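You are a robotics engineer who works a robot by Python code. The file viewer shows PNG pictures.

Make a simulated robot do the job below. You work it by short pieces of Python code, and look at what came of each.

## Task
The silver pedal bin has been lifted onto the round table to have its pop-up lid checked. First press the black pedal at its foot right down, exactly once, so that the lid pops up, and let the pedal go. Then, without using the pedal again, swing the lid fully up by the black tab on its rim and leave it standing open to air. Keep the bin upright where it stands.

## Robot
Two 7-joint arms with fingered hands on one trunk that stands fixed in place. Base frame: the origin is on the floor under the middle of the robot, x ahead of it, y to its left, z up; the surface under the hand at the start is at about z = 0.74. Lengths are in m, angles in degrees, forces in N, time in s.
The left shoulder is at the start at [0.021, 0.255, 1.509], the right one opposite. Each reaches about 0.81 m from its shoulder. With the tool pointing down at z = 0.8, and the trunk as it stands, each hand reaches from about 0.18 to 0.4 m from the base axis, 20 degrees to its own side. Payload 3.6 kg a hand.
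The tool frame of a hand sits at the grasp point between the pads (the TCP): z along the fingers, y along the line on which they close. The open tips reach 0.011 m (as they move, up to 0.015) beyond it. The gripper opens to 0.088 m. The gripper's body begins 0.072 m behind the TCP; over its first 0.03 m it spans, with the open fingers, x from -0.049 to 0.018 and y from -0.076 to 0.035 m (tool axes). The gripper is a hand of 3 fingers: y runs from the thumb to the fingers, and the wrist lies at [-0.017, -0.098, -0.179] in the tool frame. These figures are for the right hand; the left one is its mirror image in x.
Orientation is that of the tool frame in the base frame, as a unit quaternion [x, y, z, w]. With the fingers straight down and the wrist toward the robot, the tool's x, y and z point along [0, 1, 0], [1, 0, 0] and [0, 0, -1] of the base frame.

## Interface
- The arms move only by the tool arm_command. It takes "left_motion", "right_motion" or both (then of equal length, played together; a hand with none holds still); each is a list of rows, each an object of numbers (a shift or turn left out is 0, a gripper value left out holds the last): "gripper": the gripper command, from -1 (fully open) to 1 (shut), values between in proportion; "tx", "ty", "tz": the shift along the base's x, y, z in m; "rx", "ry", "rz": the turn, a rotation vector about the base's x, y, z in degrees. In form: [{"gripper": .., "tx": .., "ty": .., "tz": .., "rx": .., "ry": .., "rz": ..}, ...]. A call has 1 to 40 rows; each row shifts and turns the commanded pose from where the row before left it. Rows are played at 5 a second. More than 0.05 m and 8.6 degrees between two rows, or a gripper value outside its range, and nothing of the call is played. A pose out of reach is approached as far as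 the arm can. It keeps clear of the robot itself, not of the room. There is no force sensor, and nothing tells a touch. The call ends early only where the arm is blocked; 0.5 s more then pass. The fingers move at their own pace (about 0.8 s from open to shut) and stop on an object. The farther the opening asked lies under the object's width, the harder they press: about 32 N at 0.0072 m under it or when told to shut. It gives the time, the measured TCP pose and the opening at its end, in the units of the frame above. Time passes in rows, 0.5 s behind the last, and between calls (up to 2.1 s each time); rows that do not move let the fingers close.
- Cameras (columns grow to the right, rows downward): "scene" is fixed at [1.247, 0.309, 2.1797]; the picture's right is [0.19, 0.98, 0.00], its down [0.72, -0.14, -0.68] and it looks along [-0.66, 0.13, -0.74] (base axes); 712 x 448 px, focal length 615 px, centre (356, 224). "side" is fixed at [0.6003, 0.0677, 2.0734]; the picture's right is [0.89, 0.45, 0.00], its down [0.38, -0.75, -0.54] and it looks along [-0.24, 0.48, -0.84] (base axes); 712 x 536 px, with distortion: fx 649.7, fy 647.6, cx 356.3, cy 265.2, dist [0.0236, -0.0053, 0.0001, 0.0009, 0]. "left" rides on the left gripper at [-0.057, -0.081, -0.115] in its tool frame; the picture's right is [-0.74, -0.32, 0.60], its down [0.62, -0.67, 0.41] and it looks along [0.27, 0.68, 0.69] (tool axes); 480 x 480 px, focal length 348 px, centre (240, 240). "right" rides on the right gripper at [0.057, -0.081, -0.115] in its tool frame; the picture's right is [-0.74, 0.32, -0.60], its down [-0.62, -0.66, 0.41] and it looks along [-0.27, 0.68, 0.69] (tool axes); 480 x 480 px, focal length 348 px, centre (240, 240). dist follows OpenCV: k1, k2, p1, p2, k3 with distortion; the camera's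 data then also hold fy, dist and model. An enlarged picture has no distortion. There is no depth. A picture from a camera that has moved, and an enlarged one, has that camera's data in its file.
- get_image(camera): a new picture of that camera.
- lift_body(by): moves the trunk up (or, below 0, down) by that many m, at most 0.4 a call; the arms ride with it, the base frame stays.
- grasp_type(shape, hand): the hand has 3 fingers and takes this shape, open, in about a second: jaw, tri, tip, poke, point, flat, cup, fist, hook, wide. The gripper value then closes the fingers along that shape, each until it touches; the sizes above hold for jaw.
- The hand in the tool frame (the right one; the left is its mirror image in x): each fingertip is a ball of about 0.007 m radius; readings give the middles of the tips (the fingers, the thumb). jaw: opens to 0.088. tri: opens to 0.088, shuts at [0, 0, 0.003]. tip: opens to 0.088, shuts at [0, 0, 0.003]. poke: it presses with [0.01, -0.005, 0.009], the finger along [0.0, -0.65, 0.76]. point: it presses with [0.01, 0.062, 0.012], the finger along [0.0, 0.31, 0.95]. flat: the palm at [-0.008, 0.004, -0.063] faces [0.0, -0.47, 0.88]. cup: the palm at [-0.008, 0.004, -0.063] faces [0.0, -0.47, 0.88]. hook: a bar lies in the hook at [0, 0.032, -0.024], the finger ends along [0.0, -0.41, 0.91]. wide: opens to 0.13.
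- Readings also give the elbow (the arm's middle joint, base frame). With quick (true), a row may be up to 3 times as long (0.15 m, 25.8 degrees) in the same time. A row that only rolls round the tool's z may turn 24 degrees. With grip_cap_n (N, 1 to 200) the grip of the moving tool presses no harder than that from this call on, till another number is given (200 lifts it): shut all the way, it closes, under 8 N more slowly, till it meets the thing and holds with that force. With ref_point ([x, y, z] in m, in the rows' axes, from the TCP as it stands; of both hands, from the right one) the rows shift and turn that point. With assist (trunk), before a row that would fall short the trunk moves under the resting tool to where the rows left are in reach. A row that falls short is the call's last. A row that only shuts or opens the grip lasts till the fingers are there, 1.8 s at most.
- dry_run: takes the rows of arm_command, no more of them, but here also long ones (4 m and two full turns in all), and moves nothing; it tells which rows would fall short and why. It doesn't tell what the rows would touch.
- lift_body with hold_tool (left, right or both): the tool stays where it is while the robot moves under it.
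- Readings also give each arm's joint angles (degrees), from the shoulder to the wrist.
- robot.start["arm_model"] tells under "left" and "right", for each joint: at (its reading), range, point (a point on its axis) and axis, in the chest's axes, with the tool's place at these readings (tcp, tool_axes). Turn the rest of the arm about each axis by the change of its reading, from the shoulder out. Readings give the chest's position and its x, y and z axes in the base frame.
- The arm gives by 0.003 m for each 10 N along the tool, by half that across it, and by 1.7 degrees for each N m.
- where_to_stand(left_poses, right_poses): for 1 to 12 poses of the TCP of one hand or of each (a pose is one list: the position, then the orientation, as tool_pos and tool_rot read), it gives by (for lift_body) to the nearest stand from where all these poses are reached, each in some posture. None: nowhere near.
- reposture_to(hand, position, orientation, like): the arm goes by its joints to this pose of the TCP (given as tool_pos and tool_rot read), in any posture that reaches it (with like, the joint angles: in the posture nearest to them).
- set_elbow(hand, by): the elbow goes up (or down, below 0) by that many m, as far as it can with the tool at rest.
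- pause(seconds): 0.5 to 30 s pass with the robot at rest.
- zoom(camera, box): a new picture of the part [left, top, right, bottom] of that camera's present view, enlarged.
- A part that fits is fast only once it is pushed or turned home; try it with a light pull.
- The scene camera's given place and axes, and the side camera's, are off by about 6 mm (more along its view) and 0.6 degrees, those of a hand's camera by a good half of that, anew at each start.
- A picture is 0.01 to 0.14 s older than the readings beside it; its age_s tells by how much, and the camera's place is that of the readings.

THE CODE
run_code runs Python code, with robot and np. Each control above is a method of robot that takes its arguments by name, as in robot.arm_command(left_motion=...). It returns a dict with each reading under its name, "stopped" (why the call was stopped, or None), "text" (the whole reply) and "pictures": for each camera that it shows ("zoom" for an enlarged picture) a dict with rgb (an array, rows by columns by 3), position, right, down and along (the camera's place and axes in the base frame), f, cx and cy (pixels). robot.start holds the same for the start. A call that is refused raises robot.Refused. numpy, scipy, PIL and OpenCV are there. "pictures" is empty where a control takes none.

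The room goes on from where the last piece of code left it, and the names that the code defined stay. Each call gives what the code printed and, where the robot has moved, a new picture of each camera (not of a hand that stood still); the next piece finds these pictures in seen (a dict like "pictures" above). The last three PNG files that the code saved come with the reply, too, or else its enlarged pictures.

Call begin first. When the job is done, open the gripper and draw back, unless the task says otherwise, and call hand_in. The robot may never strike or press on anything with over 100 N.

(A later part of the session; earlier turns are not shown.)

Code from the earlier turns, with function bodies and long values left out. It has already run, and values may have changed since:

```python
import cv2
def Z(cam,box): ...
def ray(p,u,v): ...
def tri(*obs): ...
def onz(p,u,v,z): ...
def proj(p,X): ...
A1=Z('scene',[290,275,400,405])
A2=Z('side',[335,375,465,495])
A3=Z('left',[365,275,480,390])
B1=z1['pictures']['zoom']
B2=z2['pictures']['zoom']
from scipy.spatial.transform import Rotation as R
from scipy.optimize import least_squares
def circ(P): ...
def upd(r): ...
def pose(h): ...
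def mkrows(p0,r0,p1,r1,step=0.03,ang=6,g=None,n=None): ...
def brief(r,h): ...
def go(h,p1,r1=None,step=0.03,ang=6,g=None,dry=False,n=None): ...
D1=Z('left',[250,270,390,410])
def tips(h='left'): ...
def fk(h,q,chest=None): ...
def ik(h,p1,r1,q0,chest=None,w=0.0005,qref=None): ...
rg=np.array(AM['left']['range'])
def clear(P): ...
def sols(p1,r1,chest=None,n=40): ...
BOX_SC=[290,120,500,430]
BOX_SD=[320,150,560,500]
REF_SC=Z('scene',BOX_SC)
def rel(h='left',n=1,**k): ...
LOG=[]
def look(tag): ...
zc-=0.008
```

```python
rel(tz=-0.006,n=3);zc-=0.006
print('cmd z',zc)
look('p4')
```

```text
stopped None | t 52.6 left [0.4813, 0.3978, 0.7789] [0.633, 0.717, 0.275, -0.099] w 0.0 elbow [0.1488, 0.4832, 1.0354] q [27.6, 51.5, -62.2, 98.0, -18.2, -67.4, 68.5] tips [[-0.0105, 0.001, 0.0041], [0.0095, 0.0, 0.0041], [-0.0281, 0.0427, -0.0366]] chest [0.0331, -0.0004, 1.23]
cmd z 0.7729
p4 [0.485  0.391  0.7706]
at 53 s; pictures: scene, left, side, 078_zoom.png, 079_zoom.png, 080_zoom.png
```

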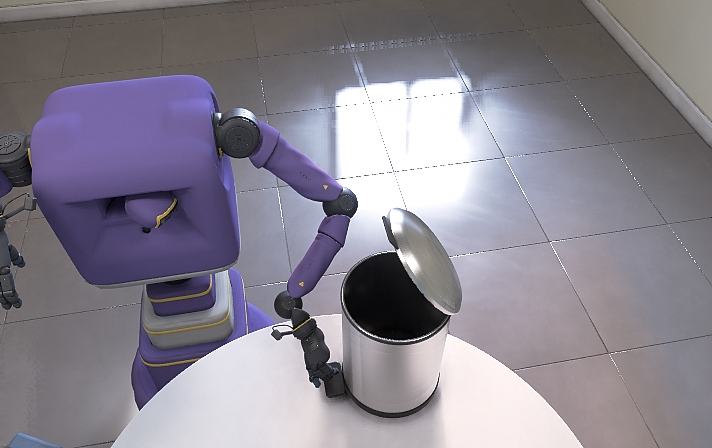

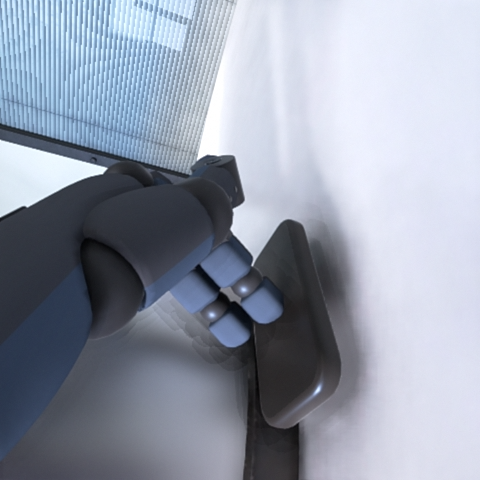

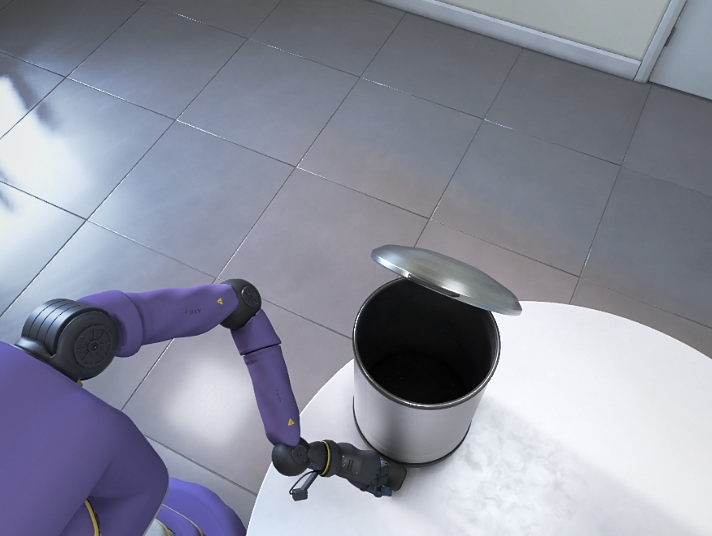

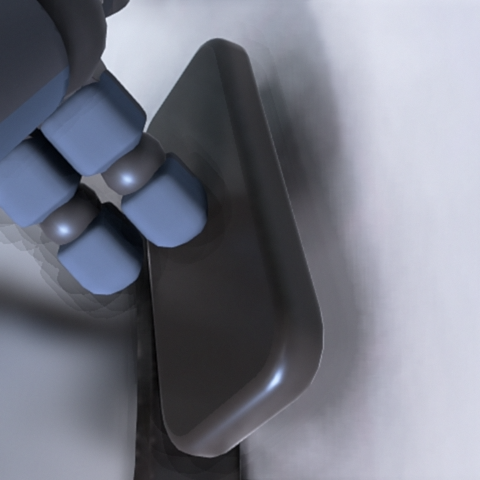

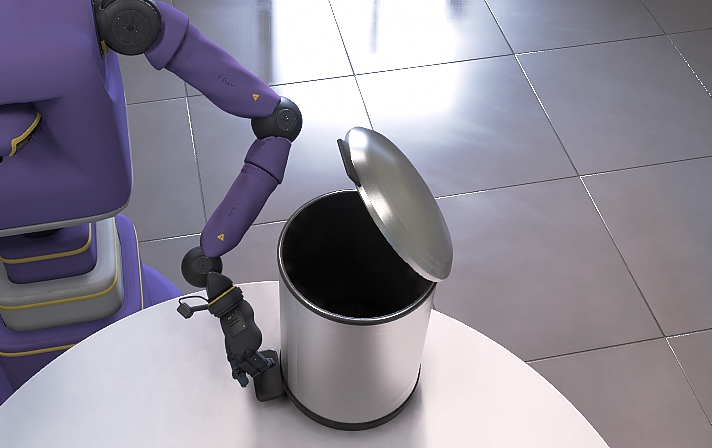

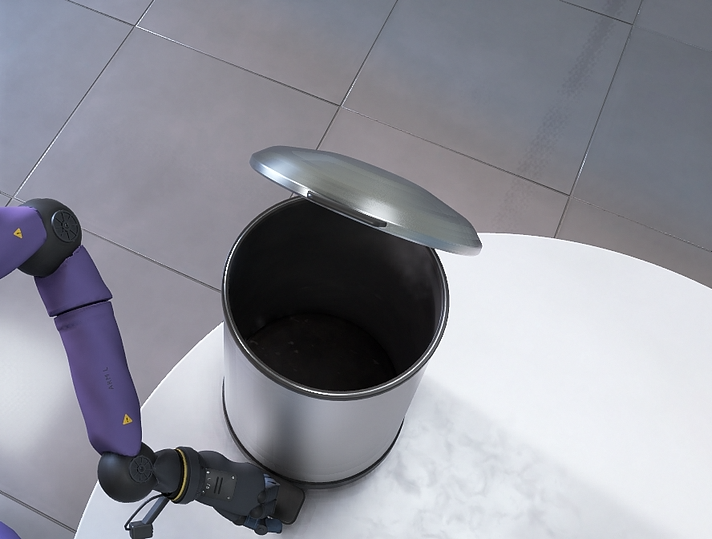

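```python
rel(tz=-0.004,n=3);zc-=0.004
print('cmd z',zc)
look('p5')
```

```text
stopped None | t 53.8 left [0.4823, 0.3972, 0.774] [0.632, 0.717, 0.275, -0.1] w 0.0 elbow [0.1478, 0.4805, 1.0337] q [27.4, 51.1, -62.3, 97.2, -18.6, -67.0, 68.9] tips [[-0.0105, 0.0011, 0.0039], [0.0103, 0.001, 0.0039], [-0.0281, 0.0427, -0.0366]] chest [0.0335, -0.0002, 1.2299]
cmd z 0.7689
p5 [0.4861 0.3903 0.7659]
at 54 s; pictures: scene, left, side, 083_zoom.png, 084_zoom.png, 085_zoom.png
```

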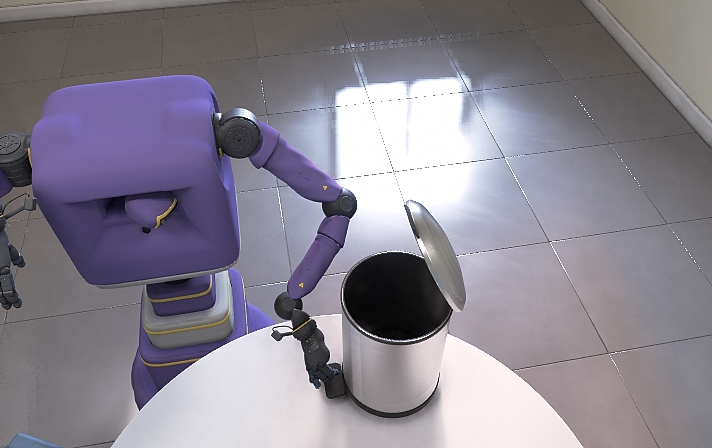

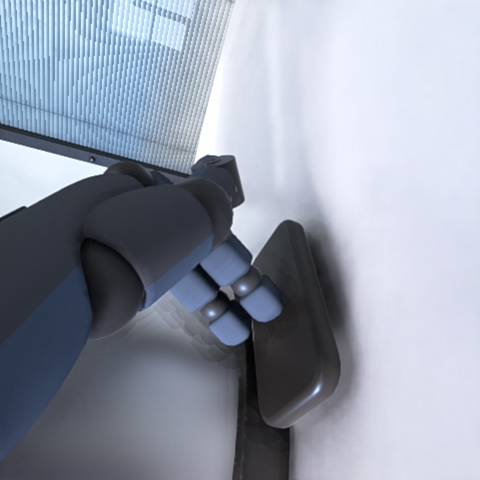

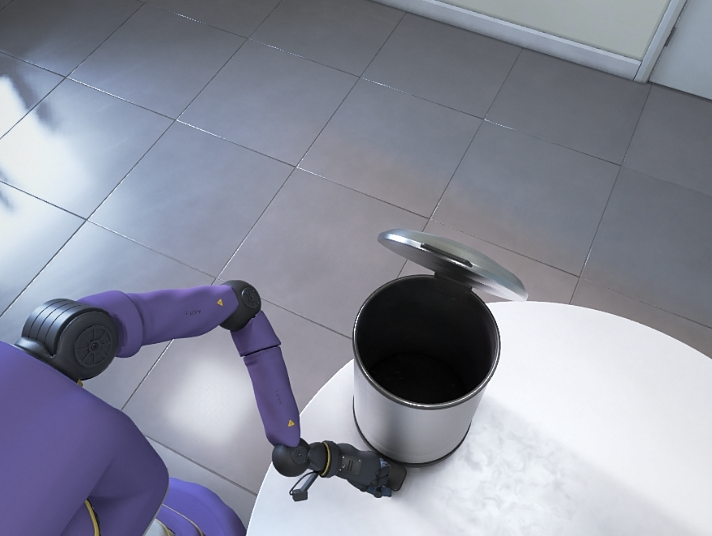

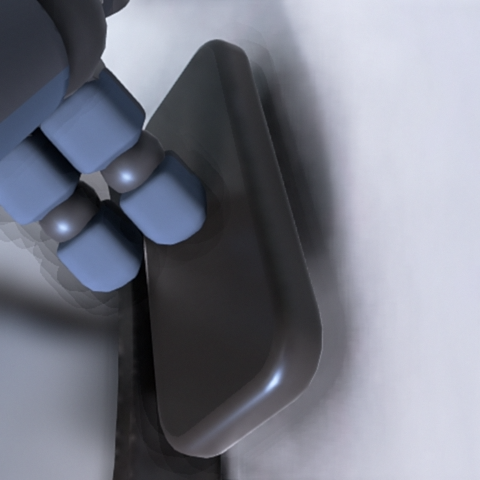

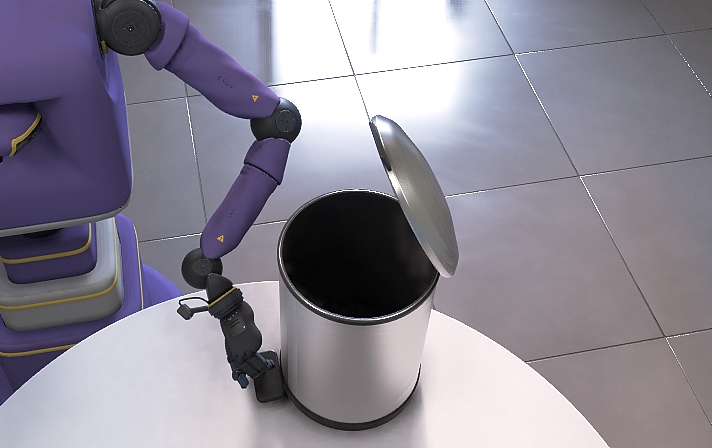

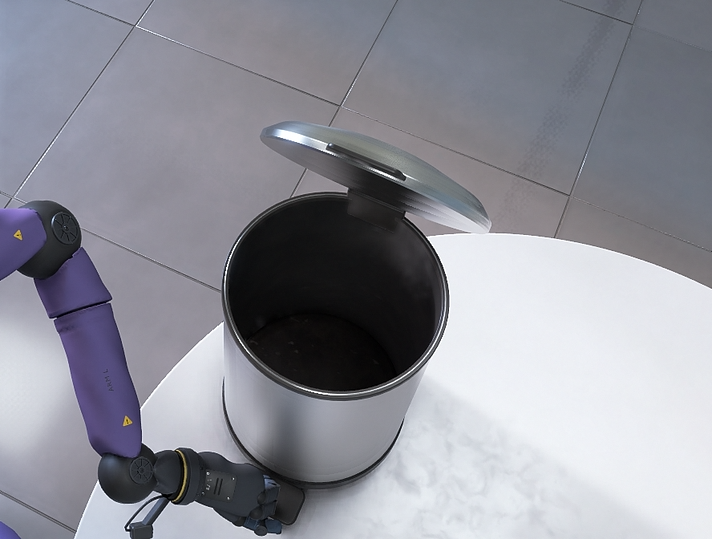

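```python
rel(tz=-0.004,n=3);zc-=0.004
print('cmd z',zc)
look('p6')
```

```text
stopped None | t 55.0 left [0.482, 0.3971, 0.7724] [0.632, 0.718, 0.276, -0.099] w 0.0 elbow [0.1476, 0.4783, 1.034] q [27.2, 50.8, -62.3, 96.6, -19.2, -66.7, 69.3] tips [[-0.0105, 0.0011, 0.0039], [0.0098, -0.0002, 0.0045], [-0.0281, 0.0427, -0.0366]] chest [0.0333, -0.0005, 1.23]
cmd z 0.7649
p6 [0.4858 0.3902 0.7643]
at 55 s; pictures: scene, side, 088_zoom.png, 089_zoom.png, 090_zoom.png
```

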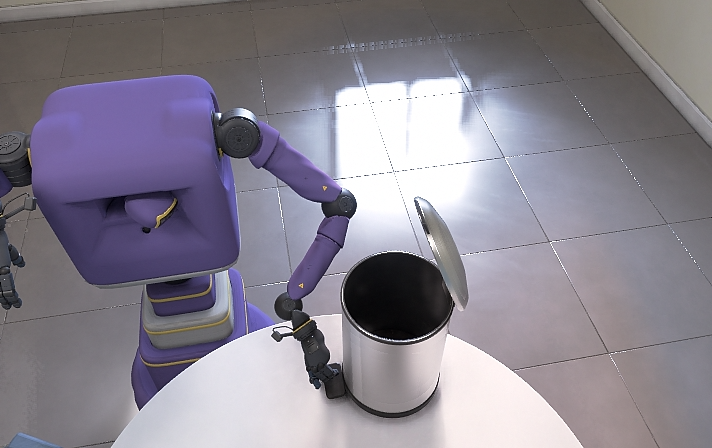

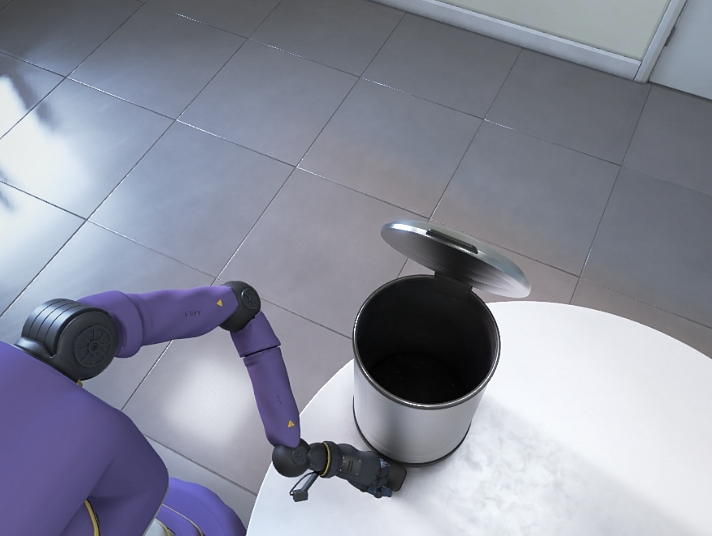

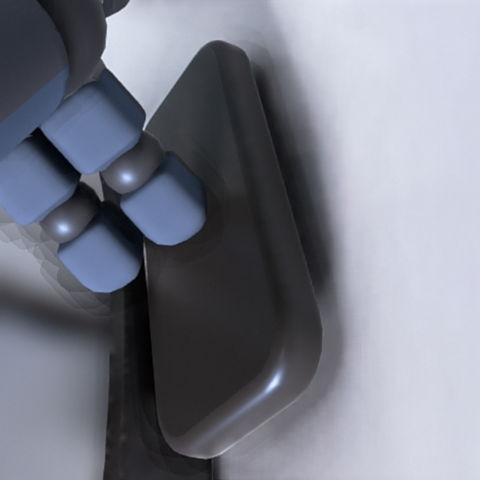

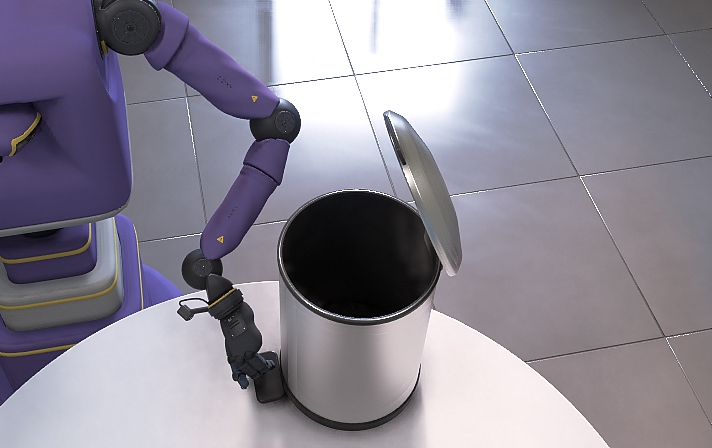

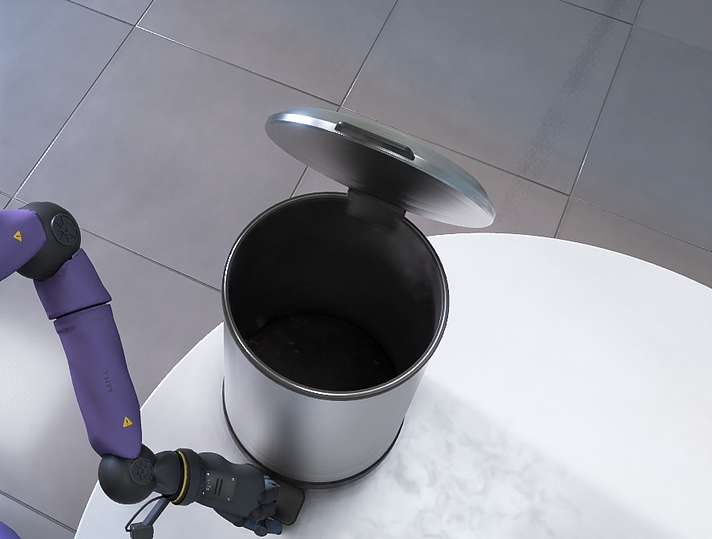

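```python
rel(tz=-0.0025,n=3);zc-=0.0025
print('cmd z',zc)
look('p7')
def flow(a,b,box):
    g=lambda p:cv2.cvtColor(p['rgb'],cv2.COLOR_RGB2GRAY)[box[1]:box[3],box[0]:box[2]].astype(np.float32)
    A,B=g(a),g(b);w=cv2.createHanningWindow(A.shape[::-1],cv2.CV_32F)
    return np.round(cv2.phaseCorrelate(A,B,w)[0],2)
print('lid shift px',flow(LOG[-2][5],LOG[-1][5],(300,90,450,180)),flow(LOG[-2][4],LOG[-1][4],(360,90,450,180)))
print('rim shift px',flow(LOG[2][5],LOG[-1][5],(250,350,420,420)),'base',flow(REF_SC,LOG[-1][4],(300,380,440,445)))
```

```text
stopped None | t 55.7 left [0.4825, 0.3974, 0.7721] [0.631, 0.718, 0.278, -0.098] w 0.0 elbow [0.1512, 0.4813, 1.0301] q [27.2, 50.7, -62.3, 96.3, -19.5, -66.5, 69.5] tips [[-0.0097, -0.0006, 0.0044], [0.0098, -0.0002, 0.0045], [-0.0281, 0.0427, -0.0366]] chest [0.0331, -0.0007, 1.2301]
cmd z 0.7624000000000001
p7 [0.4846 0.3914 0.7635]
lid shift px [0.02 0.02] [-0.03 -0.02]
rim shift px [-0.26 -0.13] base [0.03 0.01]
at 56 s; pictures: scene, side, 093_zoom.png, 094_zoom.png, 095_zoom.png
```

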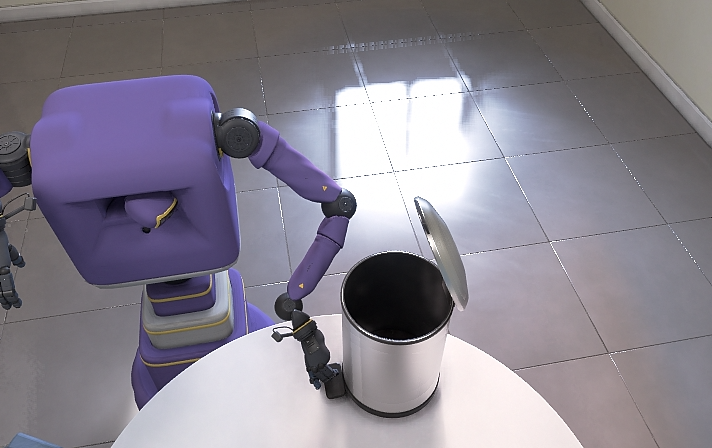

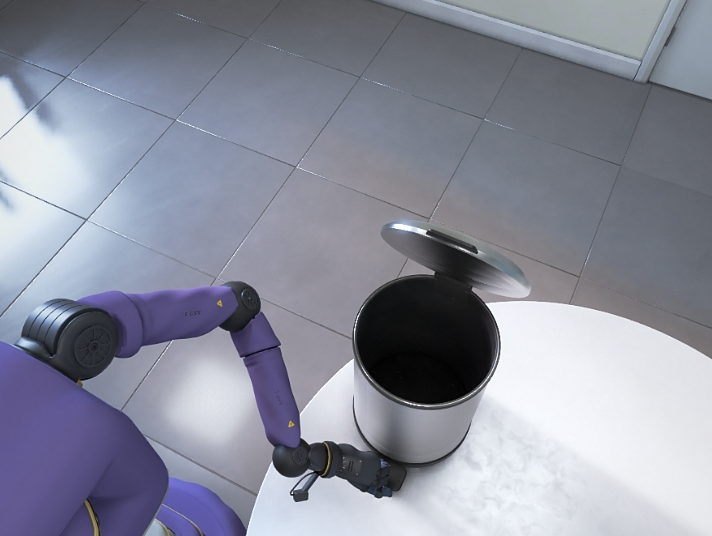

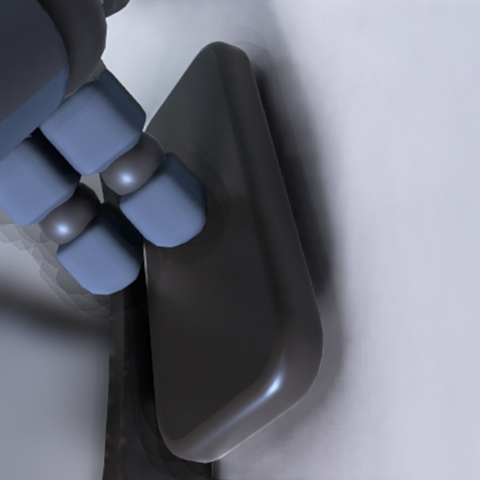

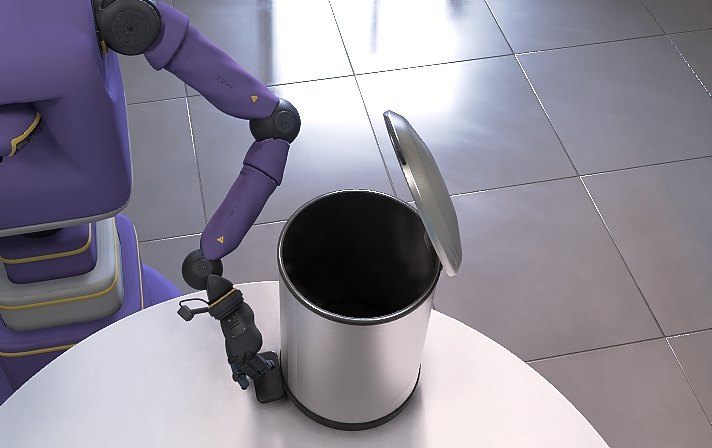

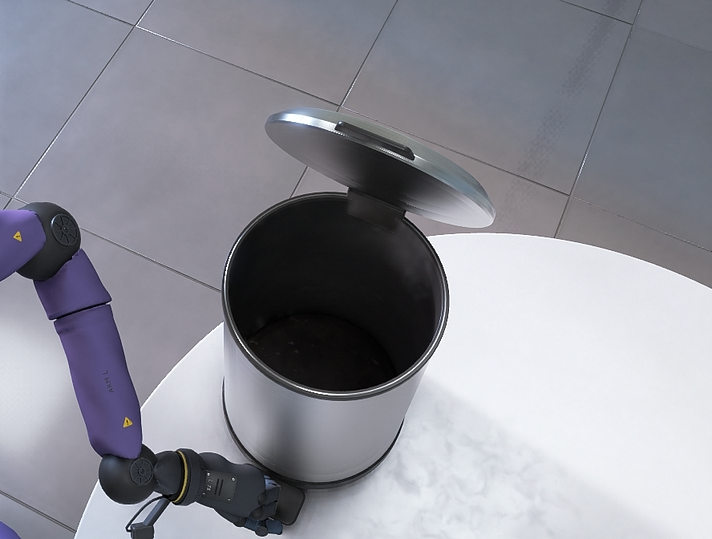

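```python
H1=Z('scene',[385,185,475,245]);H2=Z('side',[410,210,500,280])
r=upd(robot.arm_command(left_motion=[{'tz':0.003}]*14+[{'tz':0.008,'ty':-0.002}]*3+[{'tz':0.01,'ty':-0.015}]*4));brief(r,'left')
```

```text
stopped None | t 60.4 left [0.4797, 0.332, 0.8711] [0.633, 0.717, 0.273, -0.102] w 0.0 elbow [0.1657, 0.4747, 1.0413] q [33.2, 49.7, -60.0, 115.4, -11.3, -86.1, 57.3] tips [[-0.0106, 0.0005, 0.0029], [0.01, -0.0003, 0.0028], [-0.0281, 0.0427, -0.0366]] chest [0.0344, -0.0001, 1.2285]
at 60 s; pictures: scene, left, side, 097_zoom.png, 098_zoom.png
```

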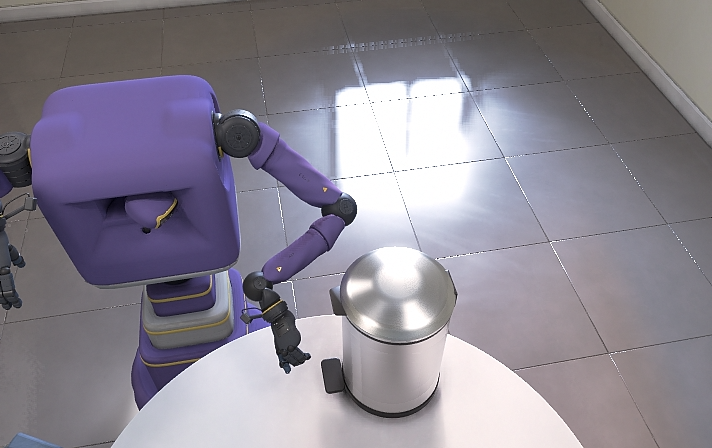

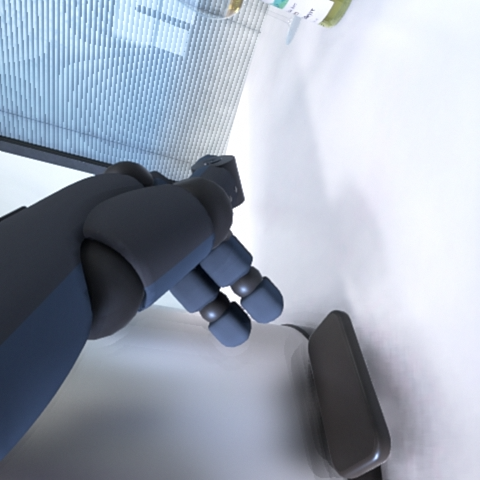

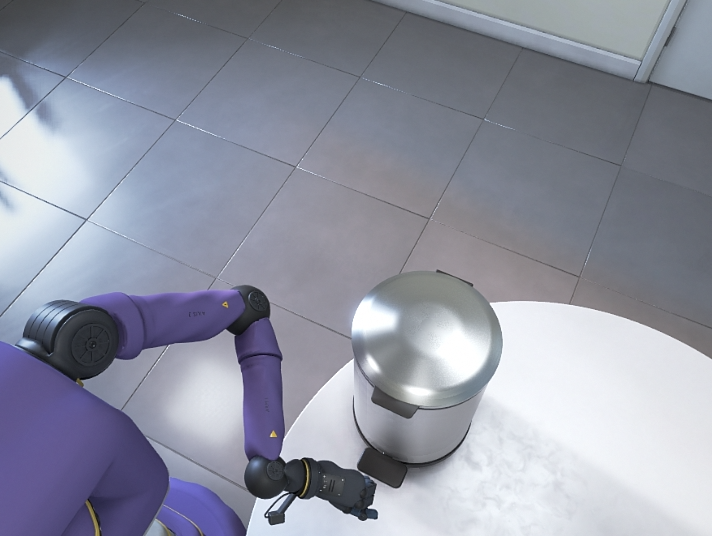

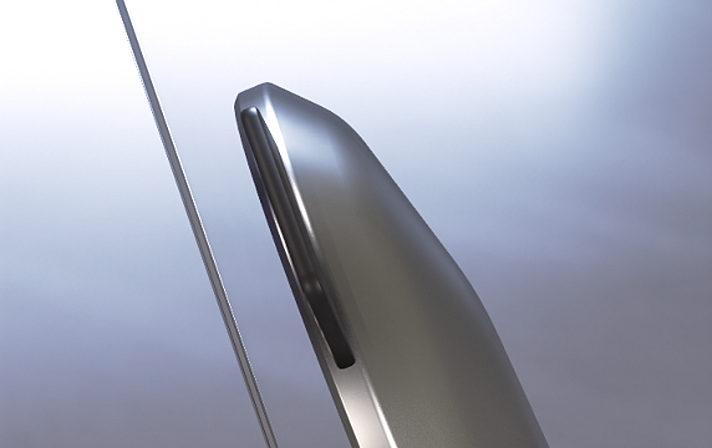

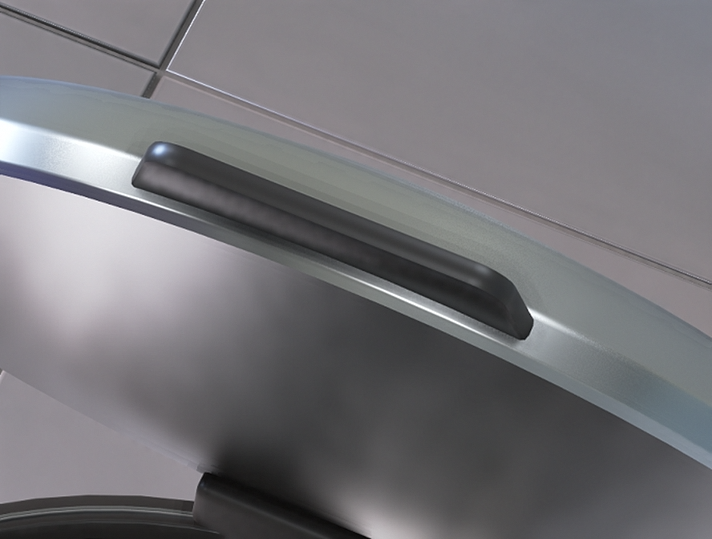

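```python
L={l[0]:l for l in LOG}
obs={'0':[tri((A1,301,49),(A2,225,122)),tri((A1,320,138),(A2,400,199))],
'p2':[tri((L['p2'][4],266,219),(L['p2'][5],254,356)),tri((L['p2'][4],272,255),(L['p2'][5],319,386))],
'p3':[tri((L['p3'][4],295,175),(L['p3'][5],276,279)),tri((L['p3'][4],303,208),(L['p3'][5],348,309))],
'p4':[tri((L['p4'][4],338,140),(L['p4'][5],309,194)),tri((L['p4'][4],348,172),(L['p4'][5],384,224))],
'p7':[tri((H1,248,108),(H2,152,150)),tri((H1,310,287),(H2,503,287))]}
M=[]
for k,v in obs.items(): print(k,v);M.append((v[0][0]+v[1][0])/2)
M=np.array(M);print(M)
print(circ(M[:,1:]))
# lid edge bracket in the open view
print('hinge block',tri((B1,486,90),(B2,371,42)),tri((B1,506,143),(B2,449,74)))
print('root',tri((H1,346,365),(H2,527,330)))
# check camera bias with the hand: screws on the back of the hand
print('left-cam tab',tri((A3,216,203),(D1,272,388)),tri((A3,102,60),(D1,196,135)),tri((A3,44,86),(D1,135,161)),tri((A3,166,250),(D1,216,438)))
```

```text
0 [(array([0.4569, 0.4012, 1.1051]), [0.0003, 0.0003]), (array([0.5226, 0.4032, 1.1029]), [0.0009, 0.0009])]
p2 [(array([0.4547, 0.412 , 1.1624]), [0.0006, 0.0006]), (array([0.5241, 0.4095, 1.1695]), [0.001, 0.001])]
p3 [(array([0.4538, 0.4554, 1.2495]), [0.0008, 0.0008]), (array([0.5254, 0.4519, 1.2639]), [0.0004, 0.0004])]
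p4 [(array([0.4555, 0.5147, 1.3115]), [0.0019, 0.0019]), (array([0.5274, 0.5099, 1.326 ]), [0.0001, 0.0001])]
p7 [(array([0.4536, 0.5776, 1.3439]), [0.0004, 0.0004]), (array([0.521 , 0.5752, 1.3485]), [0.0002, 0.0002])]
[[0.48975 0.4022  1.104  ]
 [0.4894  0.41075 1.16595]
 [0.4896  0.45365 1.2567 ]
 [0.49145 0.5123  1.31875]
 [0.4873  0.5764  1.3462 ]]
(array([0.6571, 1.1066, 0.2541]), np.float64(0.0027))
hinge block (array([0.4538, 0.6703, 1.1055]), [0.0017, 0.0017]) (array([0.5217, 0.6693, 1.1083]), [0.0013, 0.0013])
root (array([0.5257, 0.5857, 1.3231]), [0.0007, 0.0007])
left-cam tab (array([0.4511, 0.4057, 1.0953]), [0.001, 0.001]) (array([0.519 , 0.4055, 1.0923]), [0.0004, 0.0004]) (array([0.523 , 0.4289, 1.0955]), [0.001, 0.001]) (array([0.4472, 0.4296, 1.0956]), [0.0014, 0.0014])
at 60 s; pictures: none, as the robot has not moved
```

```python
HINGE=np.array([0.485,0.665,1.092])
def Rgrasp(a,pitch=0):
    a=np.radians(a);z=np.array([np.sin(a),np.cos(a),0]);y=np.array([0,0,1.]);x=np.cross(y,z)
    return R.from_matrix(np.array([x,y,z]).T)*R.from_euler('x',pitch,degrees=True)
def swing(p,r,th):
    Rs=R.from_euler('x',-th,degrees=True);return HINGE+Rs.apply(p-HINGE),Rs*r
def chest_at(z):
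    x=np.interp(z,[1.19,1.2285,1.337,1.508],[0.044,0.0347,0.015,0.004]);pt=np.interp(z,[1.19,1.2285,1.337,1.508],[6.3,5,1.8,0.25])
    return np.array([x,0,z]),R.from_euler('y',pt,degrees=True).as_matrix()
def ikm(p1,r1,q0,ch):
    mid=rg.mean(1);half=(rg[:,1]-rg[:,0])/2
    def f(q):
        p,r,_=fk('left',q,ch);return np.r_[(p-p1)*10,(r*r1.inv()).as_rotvec(),0.003*np.radians(q-q0),0.004*((q-mid)/half)**3]
    s=least_squares(f,np.clip(q0,rg[:,0]+1.01,rg[:,1]-1.01),bounds=(rg[:,0]+1,rg[:,1]-1),max_nfev=40)
    return s.x,np.linalg.norm(s.fun[:6])
pg=np.array([0.478,0.411,1.093])
for cz in (1.25,1.34,1.43):
  for a in (20,35):
    ch=chest_at(cz);q=np.array([10,20,-10,100,0,0,60.]);print('chest',cz,'a',a)
    for th in (0,20,40,60,80,95,110):
        p1,r1=swing(pg,Rgrasp(a),th);q,e=ikm(p1,r1,q,ch);P=fk('left',q,ch)[2]
        if th in(0,40,80,95,110): print('  ',th,q.round(0),'err',round(e,3),'elbow',P[3].round(2),'clear',round(clear(P),3))
```

```text
chest 1.25 a 20
   0 [  12.   -1.    0.   99. -125.  -64.   89.] err 0.001 elbow [0.12 0.25 0.94] clear 0.185
   40 [ 44.   1.   5. 119. -71. -82.  32.] err 0.0 elbow [0.27 0.26 1.03] clear 0.19
   80 [ 92.   9.  37.  82. -66. -92.  17.] err 0.0 elbow [0.35 0.32 1.26] clear 0.199
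   95 [110.  22.  48.  52. -72. -91.  25.] err 0.0 elbow [0.31 0.39 1.35] clear 0.251
   110 [127.  42.  54.  11. -77. -83.  43.] err 0.169 elbow [0.22 0.48 1.38] clear 0.299
chest 1.25 a 35
   0 [   4.    5.    0.  107. -119.  -53.   96.] err 0.0 elbow [0.08 0.28 0.94] clear 0.174
   40 [ 37.   7.   7. 127. -55. -78.  38.] err 0.0 elbow [0.24 0.29 1.01] clear 0.182
   80 [ 85.  12.  36.  94. -48. -94.  21.] err 0.0 elbow [0.35 0.33 1.23] clear 0.166
   95 [102.  20.  48.  69. -56. -91.  24.] err 0.0 elbow [0.33 0.38 1.31] clear 0.217
   110 [126.  45.  46.  12. -60. -83.  48.] err 0.005 elbow [0.21 0.49 1.38] clear 0.298
chest 1.34 a 20
   0 [ 15. -17.  24.  77.  23.  65. -60.] err 0.0 elbow [0.13 0.17 1.05] clear 0.185
   40 [  30.   -3.    8.  114.  104.   73. -133.] err 0.0 elbow [0.2  0.24 1.08] clear 0.213
   80 [  73.   11.   36.   90.  126.   93. -157.] err 0.0 elbow [0.33 0.33 1.26] clear 0.206
   95 [  91.   20.   49.   64.  120.   90. -156.] err 0.0 elbow [0.32 0.38 1.35] clear 0.26
   110 [ 113.   44.   60.   11.  106.   80. -137.] err 0.07 elbow [0.22 0.49 1.43] clear 0.341
chest 1.34 a 35
   0 [  8. -16.  24.  86.  17.  51. -45.] err 0.0 elbow [0.09 0.18 1.04] clear 0.175
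   40 [  23.   -3.   12.  122.  117.   62. -129.] err 0.0 elbow [0.17 0.24 1.06] clear 0.207
   80 [  65.   12.   37.  100.  142.   92. -151.] err 0.0 elbow [0.31 0.34 1.23] clear 0.183
   95 [  83.   19.   50.   78.  136.   90. -154.] err 0.0 elbow [0.32 0.37 1.32] clear 0.228
   110 [ 101.   35.   61.   41.  124.   83. -146.] err 0.0 elbow [0.27 0.45 1.39] clear 0.296
chest 1.43 a 20
   0 [ 22. -12.  29.  46.  20.  84. -48.] err 0.0 elbow [0.16 0.2  1.15] clear 0.185
   40 [  20.   -6.   10.  107.   99.   67. -116.] err 0.0 elbow [0.15 0.23 1.15] clear 0.224
   80 [  57.   10.   37.   94.  135.   89. -150.] err 0.0 elbow [0.29 0.33 1.28] clear 0.233
   95 [  74.   19.   50.   71.  131.   88. -154.] err 0.0 elbow [0.31 0.37 1.37] clear 0.276
   110 [  98.   45.   58.   14.  119.   77. -138.] err 0.001 elbow [0.23 0.49 1.47] clear 0.374
chest 1.43 a 35
   0 [ 15. -14.  34.  59.   6.  69. -32.] err 0.0 elbow [0.13 0.19 1.14] clear 0.175
   40 [  13.   -6.   14.  114.  107.   52. -111.] err 0.0 elbow [0.12 0.23 1.13] clear 0.21
   80 [  48.   12.   38.  103.  151.   86. -142.] err 0.0 elbow [0.26 0.34 1.24] clear 0.219
   95 [  67.   18.   52.   83.  147.   86. -150.] err 0.0 elbow [0.3  0.37 1.33] clear 0.248
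   110 [  85.   32.   65.   50.  135.   80. -149.] err 0.0 elbow [0.27 0.44 1.42] clear 0.316
at 60 s; pictures: none, as the robot has not moved
```

```python
go('left',[0.48,0.30,0.97])
r=upd(robot.lift_body(by=0.07));brief(r,'left')
r=upd(robot.grasp_type(shape='tip',hand='left'));brief(r,'left')
rel(gripper=0.8,n=1)
r=upd(robot.pause(seconds=0.7));brief(r,'left')
K1=robot.get_image(camera='left')
Rg=Rgrasp(32)
go('left',[0.45,0.32,1.09],Rg,dry=True)
```

```text
stopped None | t 61.6 left [0.4799, 0.2997, 0.9693] [0.633, 0.717, 0.273, -0.102] w 0.0 elbow [0.2045, 0.4663, 1.0553] q [42.3, 47.0, -55.8, 126.9, -3.0, -101.9, 47.8] tips [[-0.0106, 0.0005, 0.0029], [0.01, -0.0003, 0.0028], [-0.0281, 0.0427, -0.0366]] chest [0.0346, -0.0002, 1.228]
stopped None | t 63.0 left [0.482, 0.3002, 1.0381] [0.633, 0.717, 0.273, -0.102] w 0.0 elbow [0.1585, 0.4065, 1.054] q [24.0, 31.5, -32.3, 123.6, -15.3, -96.8, 26.0] tips [[-0.0106, 0.0005, 0.0029], [0.01, -0.0003, 0.0028], [-0.0281, 0.0427, -0.0366]] chest [0.02, -0.0004, 1.2962]
stopped None | t 63.9 left [0.482, 0.2997, 1.0395] [0.633, 0.717, 0.273, -0.102] w 0.0837 elbow [0.1585, 0.4065, 1.054] q [24.1, 31.6, -32.4, 123.7, -15.3, -96.9, 26.1] tips [[-0.0101, 0.0498, 0.0036], [0.01, 0.0501, 0.0037], [-0.0048, -0.0468, 0.0025]] chest [0.0196, -0.0003, 1.2963]
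stopped None | t 66.3 left [0.482, 0.2997, 1.0396] [0.633, 0.717, 0.273, -0.102] w 0.0077 elbow [0.1585, 0.4065, 1.054] q [24.1, 31.6, -32.4, 123.7, -15.3, -96.9, 26.1] tips [[-0.0101, 0.0113, 0.0039], [0.0101, 0.0123, 0.0038], [-0.0001, -0.0133, 0.0036]] chest [0.0197, -0.0003, 1.2963]
stopped None | t 67.0 left [0.482, 0.2997, 1.0396] [0.633, 0.717, 0.273, -0.102] w 0.0078 elbow [0.1585, 0.4065, 1.054] q [24.1, 31.6, -32.4, 123.7, -15.3, -96.9, 26.1] tips [[-0.0101, 0.0113, 0.0039], [0.0101, 0.0123, 0.0038], [-0.0001, -0.0133, 0.0036]] chest [0.0197, -0.0003, 1.2963]
every row is in reach
left fingertips at the last pose, as now bent (base frame): [[0.46, 0.319, 1.101], [0.443, 0.33, 1.101], [0.451, 0.323, 1.076]]
at 67 s; pictures: scene, right, left, side
```

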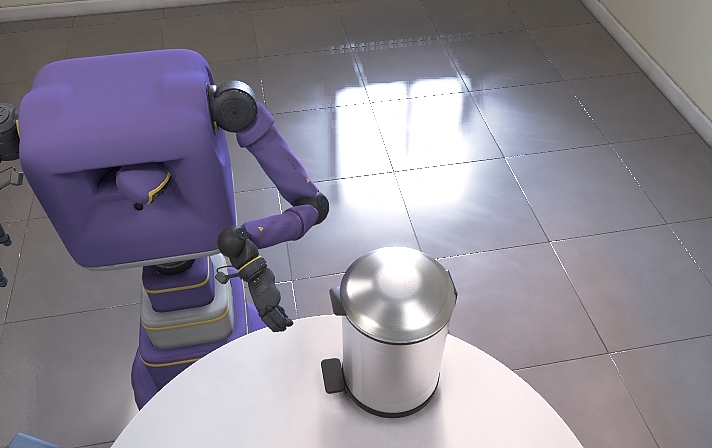

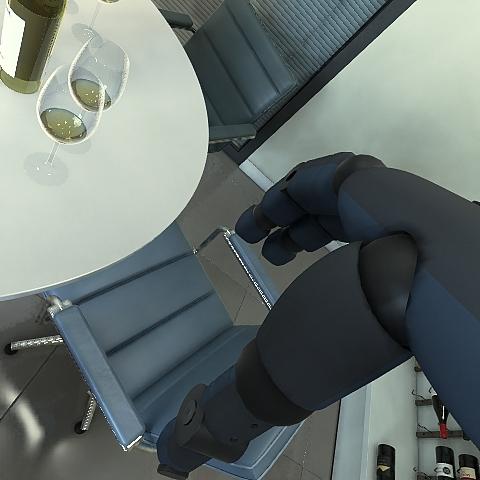

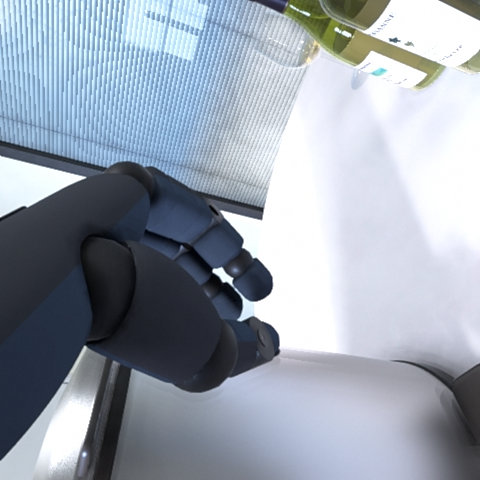

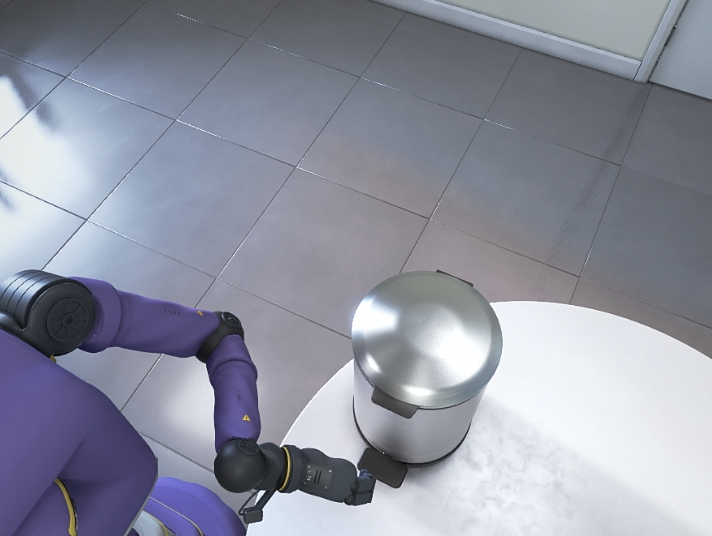

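```python
Rg=Rgrasp(27)
go('left',[0.445,0.33,1.092],Rg,g=0.4)
def arc_rows(p,r,th0,th1,dth=4):
    n=int(np.ceil(abs(th1-th0)/dth));rows=[];ths=np.linspace(th0,th1,n+1)
    for a,b in zip(ths[:-1],ths[1:]):
        pa,ra=swing(p,r,a);pb,rb=swing(p,r,b);rows+=mkrows(pa,ra,pb,rb,n=1)
    return rows
p0,r0=pose('left')
rows=mkrows(p0,r0,pg,Rg)+arc_rows(pg,Rg,0,112,4)
print(len(rows),robot.dry_run(left_motion=rows)['text'])
```

```text
stopped None | t 70.2 left [0.4442, 0.3334, 1.0916] [0.164, 0.686, 0.689, 0.167] w 0.0245 elbow [0.1205, 0.3614, 1.0192] q [14.7, 23.3, -41.6, 97.3, -102.8, -100.4, 81.1] tips [[-0.0104, 0.0207, 0.0041], [0.0102, 0.0205, 0.0042], [-0.0005, -0.0212, 0.0031]] chest [0.0204, 0.001, 1.2982]
31 left hand would fall short: row 31 (row 31: the arm is stretched; short by 0.014 m and 3.0 degrees; the last pose is in reach with the trunk moved by 0.1 m; with assist the robot looks for a place from which the rows are in reach)
left fingertips at the last pose, as now bent (base frame): [[0.489, 0.78, 1.319], [0.472, 0.776, 1.311], [0.48, 0.739, 1.331]]
at 70 s; pictures: scene, left, side
```

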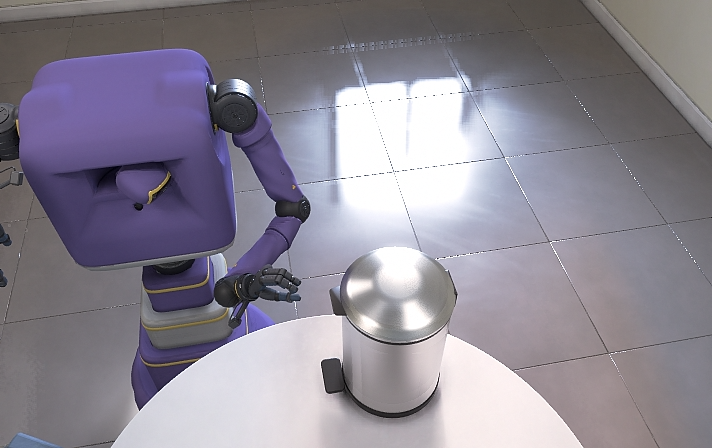

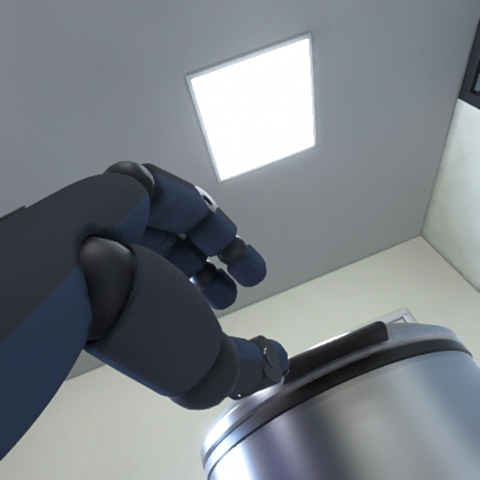

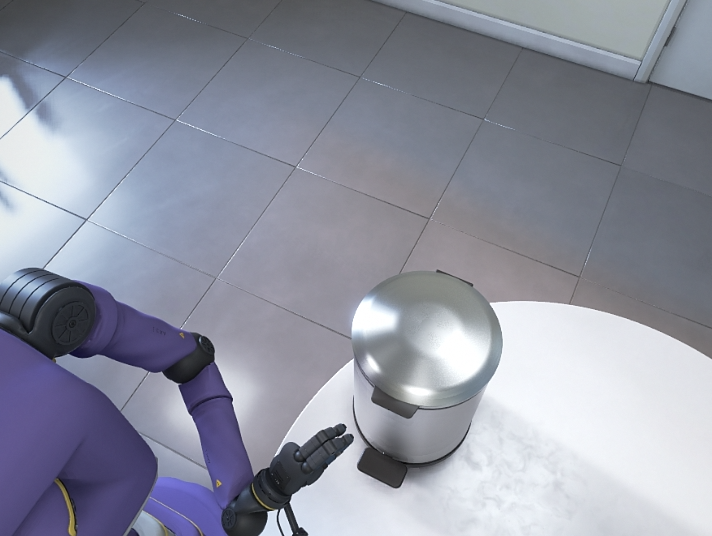

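```python
r=upd(robot.lift_body(by=0.06,hold_tool='left'));brief(r,'left')
zt=Rg.apply([0,0,1])
pg=np.array([0.476,0.410,1.093])
p0,r0=pose('left')
pe,re=swing(pg,Rg,104)
rows=mkrows(p0,r0,pg,Rg)+arc_rows(pg,Rg,0,104,4)+mkrows(pe,re,pe+np.array([-0.03,-0.01,0.04]),re)
print(len(rows),robot.dry_run(left_motion=rows)['text'])
go('left',pg-0.035*zt,Rg,step=0.015)
print(tips())
N1=Z('left',[170,210,420,460]);N2=Z('scene',[290,265,370,330]);N3=Z('side',[335,370,435,450])
for k,X in {'o-':(0.452,0.405,1.091),'o+':(0.519,0.405,1.091),'r+':(0.524,0.4294,1.091),'r-':(0.4471,0.4293,1.091),'idx':tips()[0],'f2':tips()[1],'th':tips()[2]}.items(): print(k,proj(N1,X).round(1),proj(N2,X).round(1),proj(N3,X).round(1))
```

```text
stopped None | t 71.7 left [0.4441, 0.333, 1.0912] [0.168, 0.685, 0.689, 0.169] w 0.0245 elbow [0.1187, 0.3417, 1.0697] q [14.0, 19.4, -42.5, 83.2, -103.0, -103.6, 92.0] tips [[-0.0104, 0.0207, 0.0041], [0.0102, 0.0205, 0.0042], [-0.0005, -0.0212, 0.0031]] chest [0.0129, -0.0005, 1.3567]
31 every row is in reach
left fingertips at the last pose, as now bent (base frame): [[0.457, 0.738, 1.375], [0.439, 0.735, 1.366], [0.448, 0.696, 1.382]]
stopped None | t 72.9 left [0.4607, 0.3783, 1.0938] [0.161, 0.69, 0.687, 0.161] w 0.0245 elbow [0.1177, 0.352, 1.0755] q [13.6, 21.3, -35.7, 81.5, -101.4, -98.4, 96.2] tips [[-0.0104, 0.0207, 0.0041], [0.0102, 0.0205, 0.0042], [-0.0005, -0.0212, 0.0031]] chest [0.011, -0.0003, 1.3571]
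[[0.4719 0.3774 1.1145]
 [0.4534 0.3867 1.1143]
 [0.4625 0.3808 1.0726]]
o- [133.4 263.3] [359.3 180.1] [248.  213.4]
o+ [374.7 159.1] [394.6 354.5] [508.3 338.8]
r+ [385.8 197.8] [476.  355.3] [571.2 257.5]
r- [135.5 306.9] [432.3 156.1] [274.7 117.1]
idx [153.9 100.2] [279.  199.8] [274.7 318.6]
f2 [ 93.7 150.6] [299.8 148.1] [219.7 248. ]
th [184.4 272.3] [291.1 252.6] [241.2 348.8]
at 73 s; pictures: scene, right, left, side, 115_zoom.png, 116_zoom.png, 117_zoom.png
```

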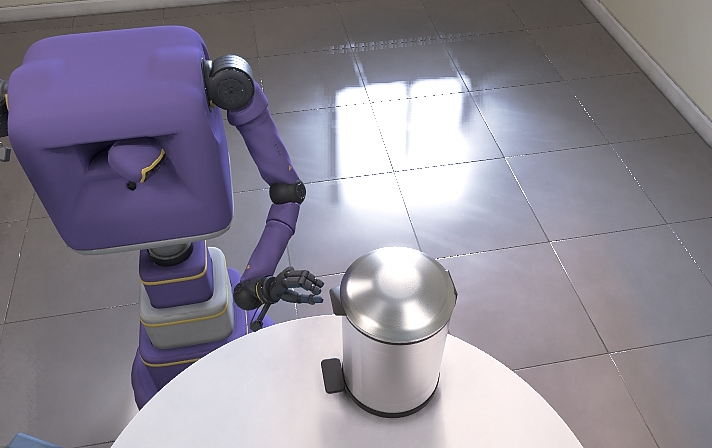

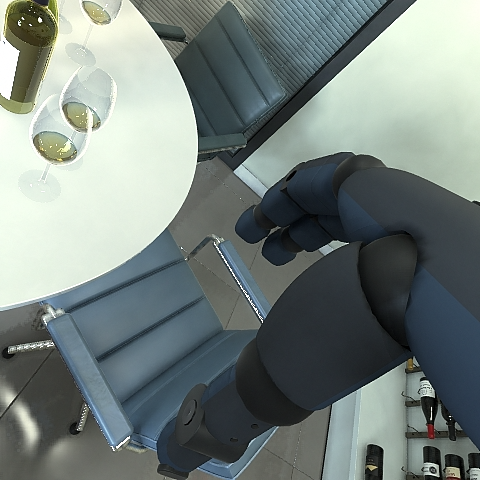

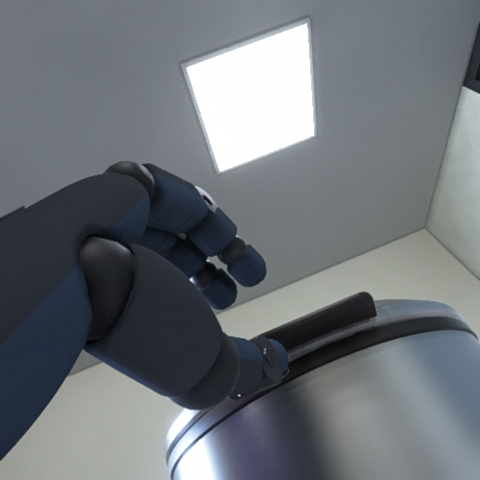

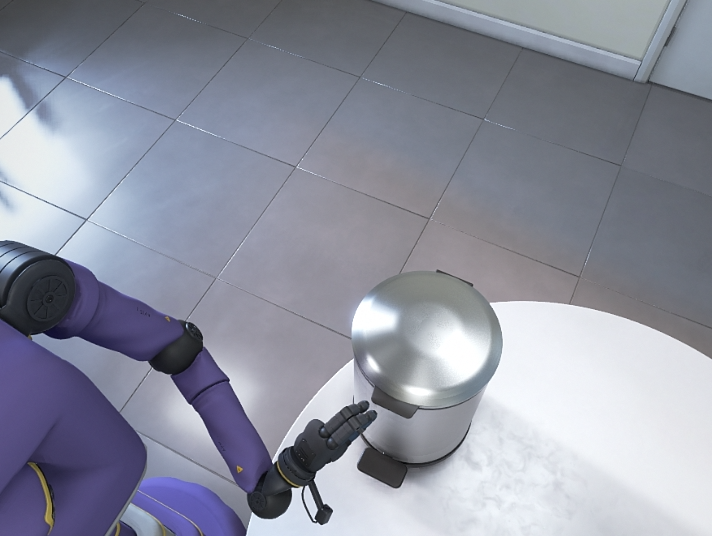

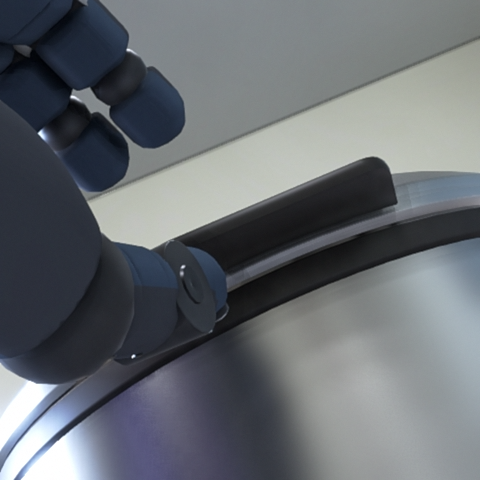

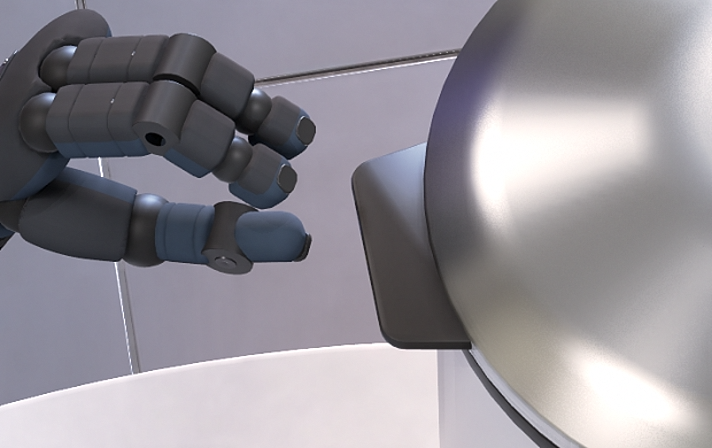

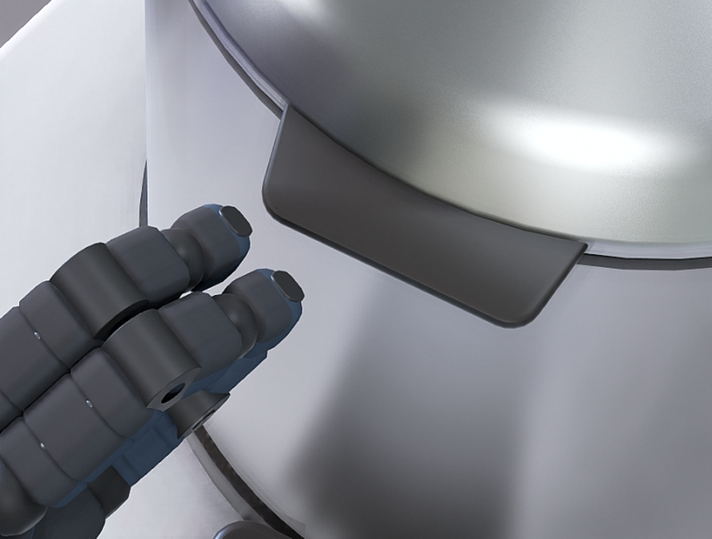

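```python
pg=np.array([0.472,0.4085,1.0925])
go('left',pg,Rg,step=0.007,g=0.55)
print(tips())
N1=Z('left',[170,210,370,410]);N2=Z('scene',[290,265,370,330]);N3=Z('side',[335,370,435,450])
```

```text
stopped None | t 74.3 left [0.4724, 0.4081, 1.0916] [0.166, 0.688, 0.688, 0.164] w 0.0193 elbow [0.1193, 0.3631, 1.0769] q [14.4, 23.8, -34.1, 79.0, -99.1, -96.1, 100.0] tips [[-0.0104, 0.0189, 0.004], [0.0092, 0.0183, 0.004], [-0.0002, -0.018, 0.0019]] chest [0.0111, -0.0001, 1.3571]
[[0.4835 0.4069 1.1105]
 [0.4661 0.4158 1.1099]
 [0.4734 0.4097 1.0736]]
at 74 s; pictures: scene, left, side, 120_zoom.png, 121_zoom.png, 122_zoom.png
```

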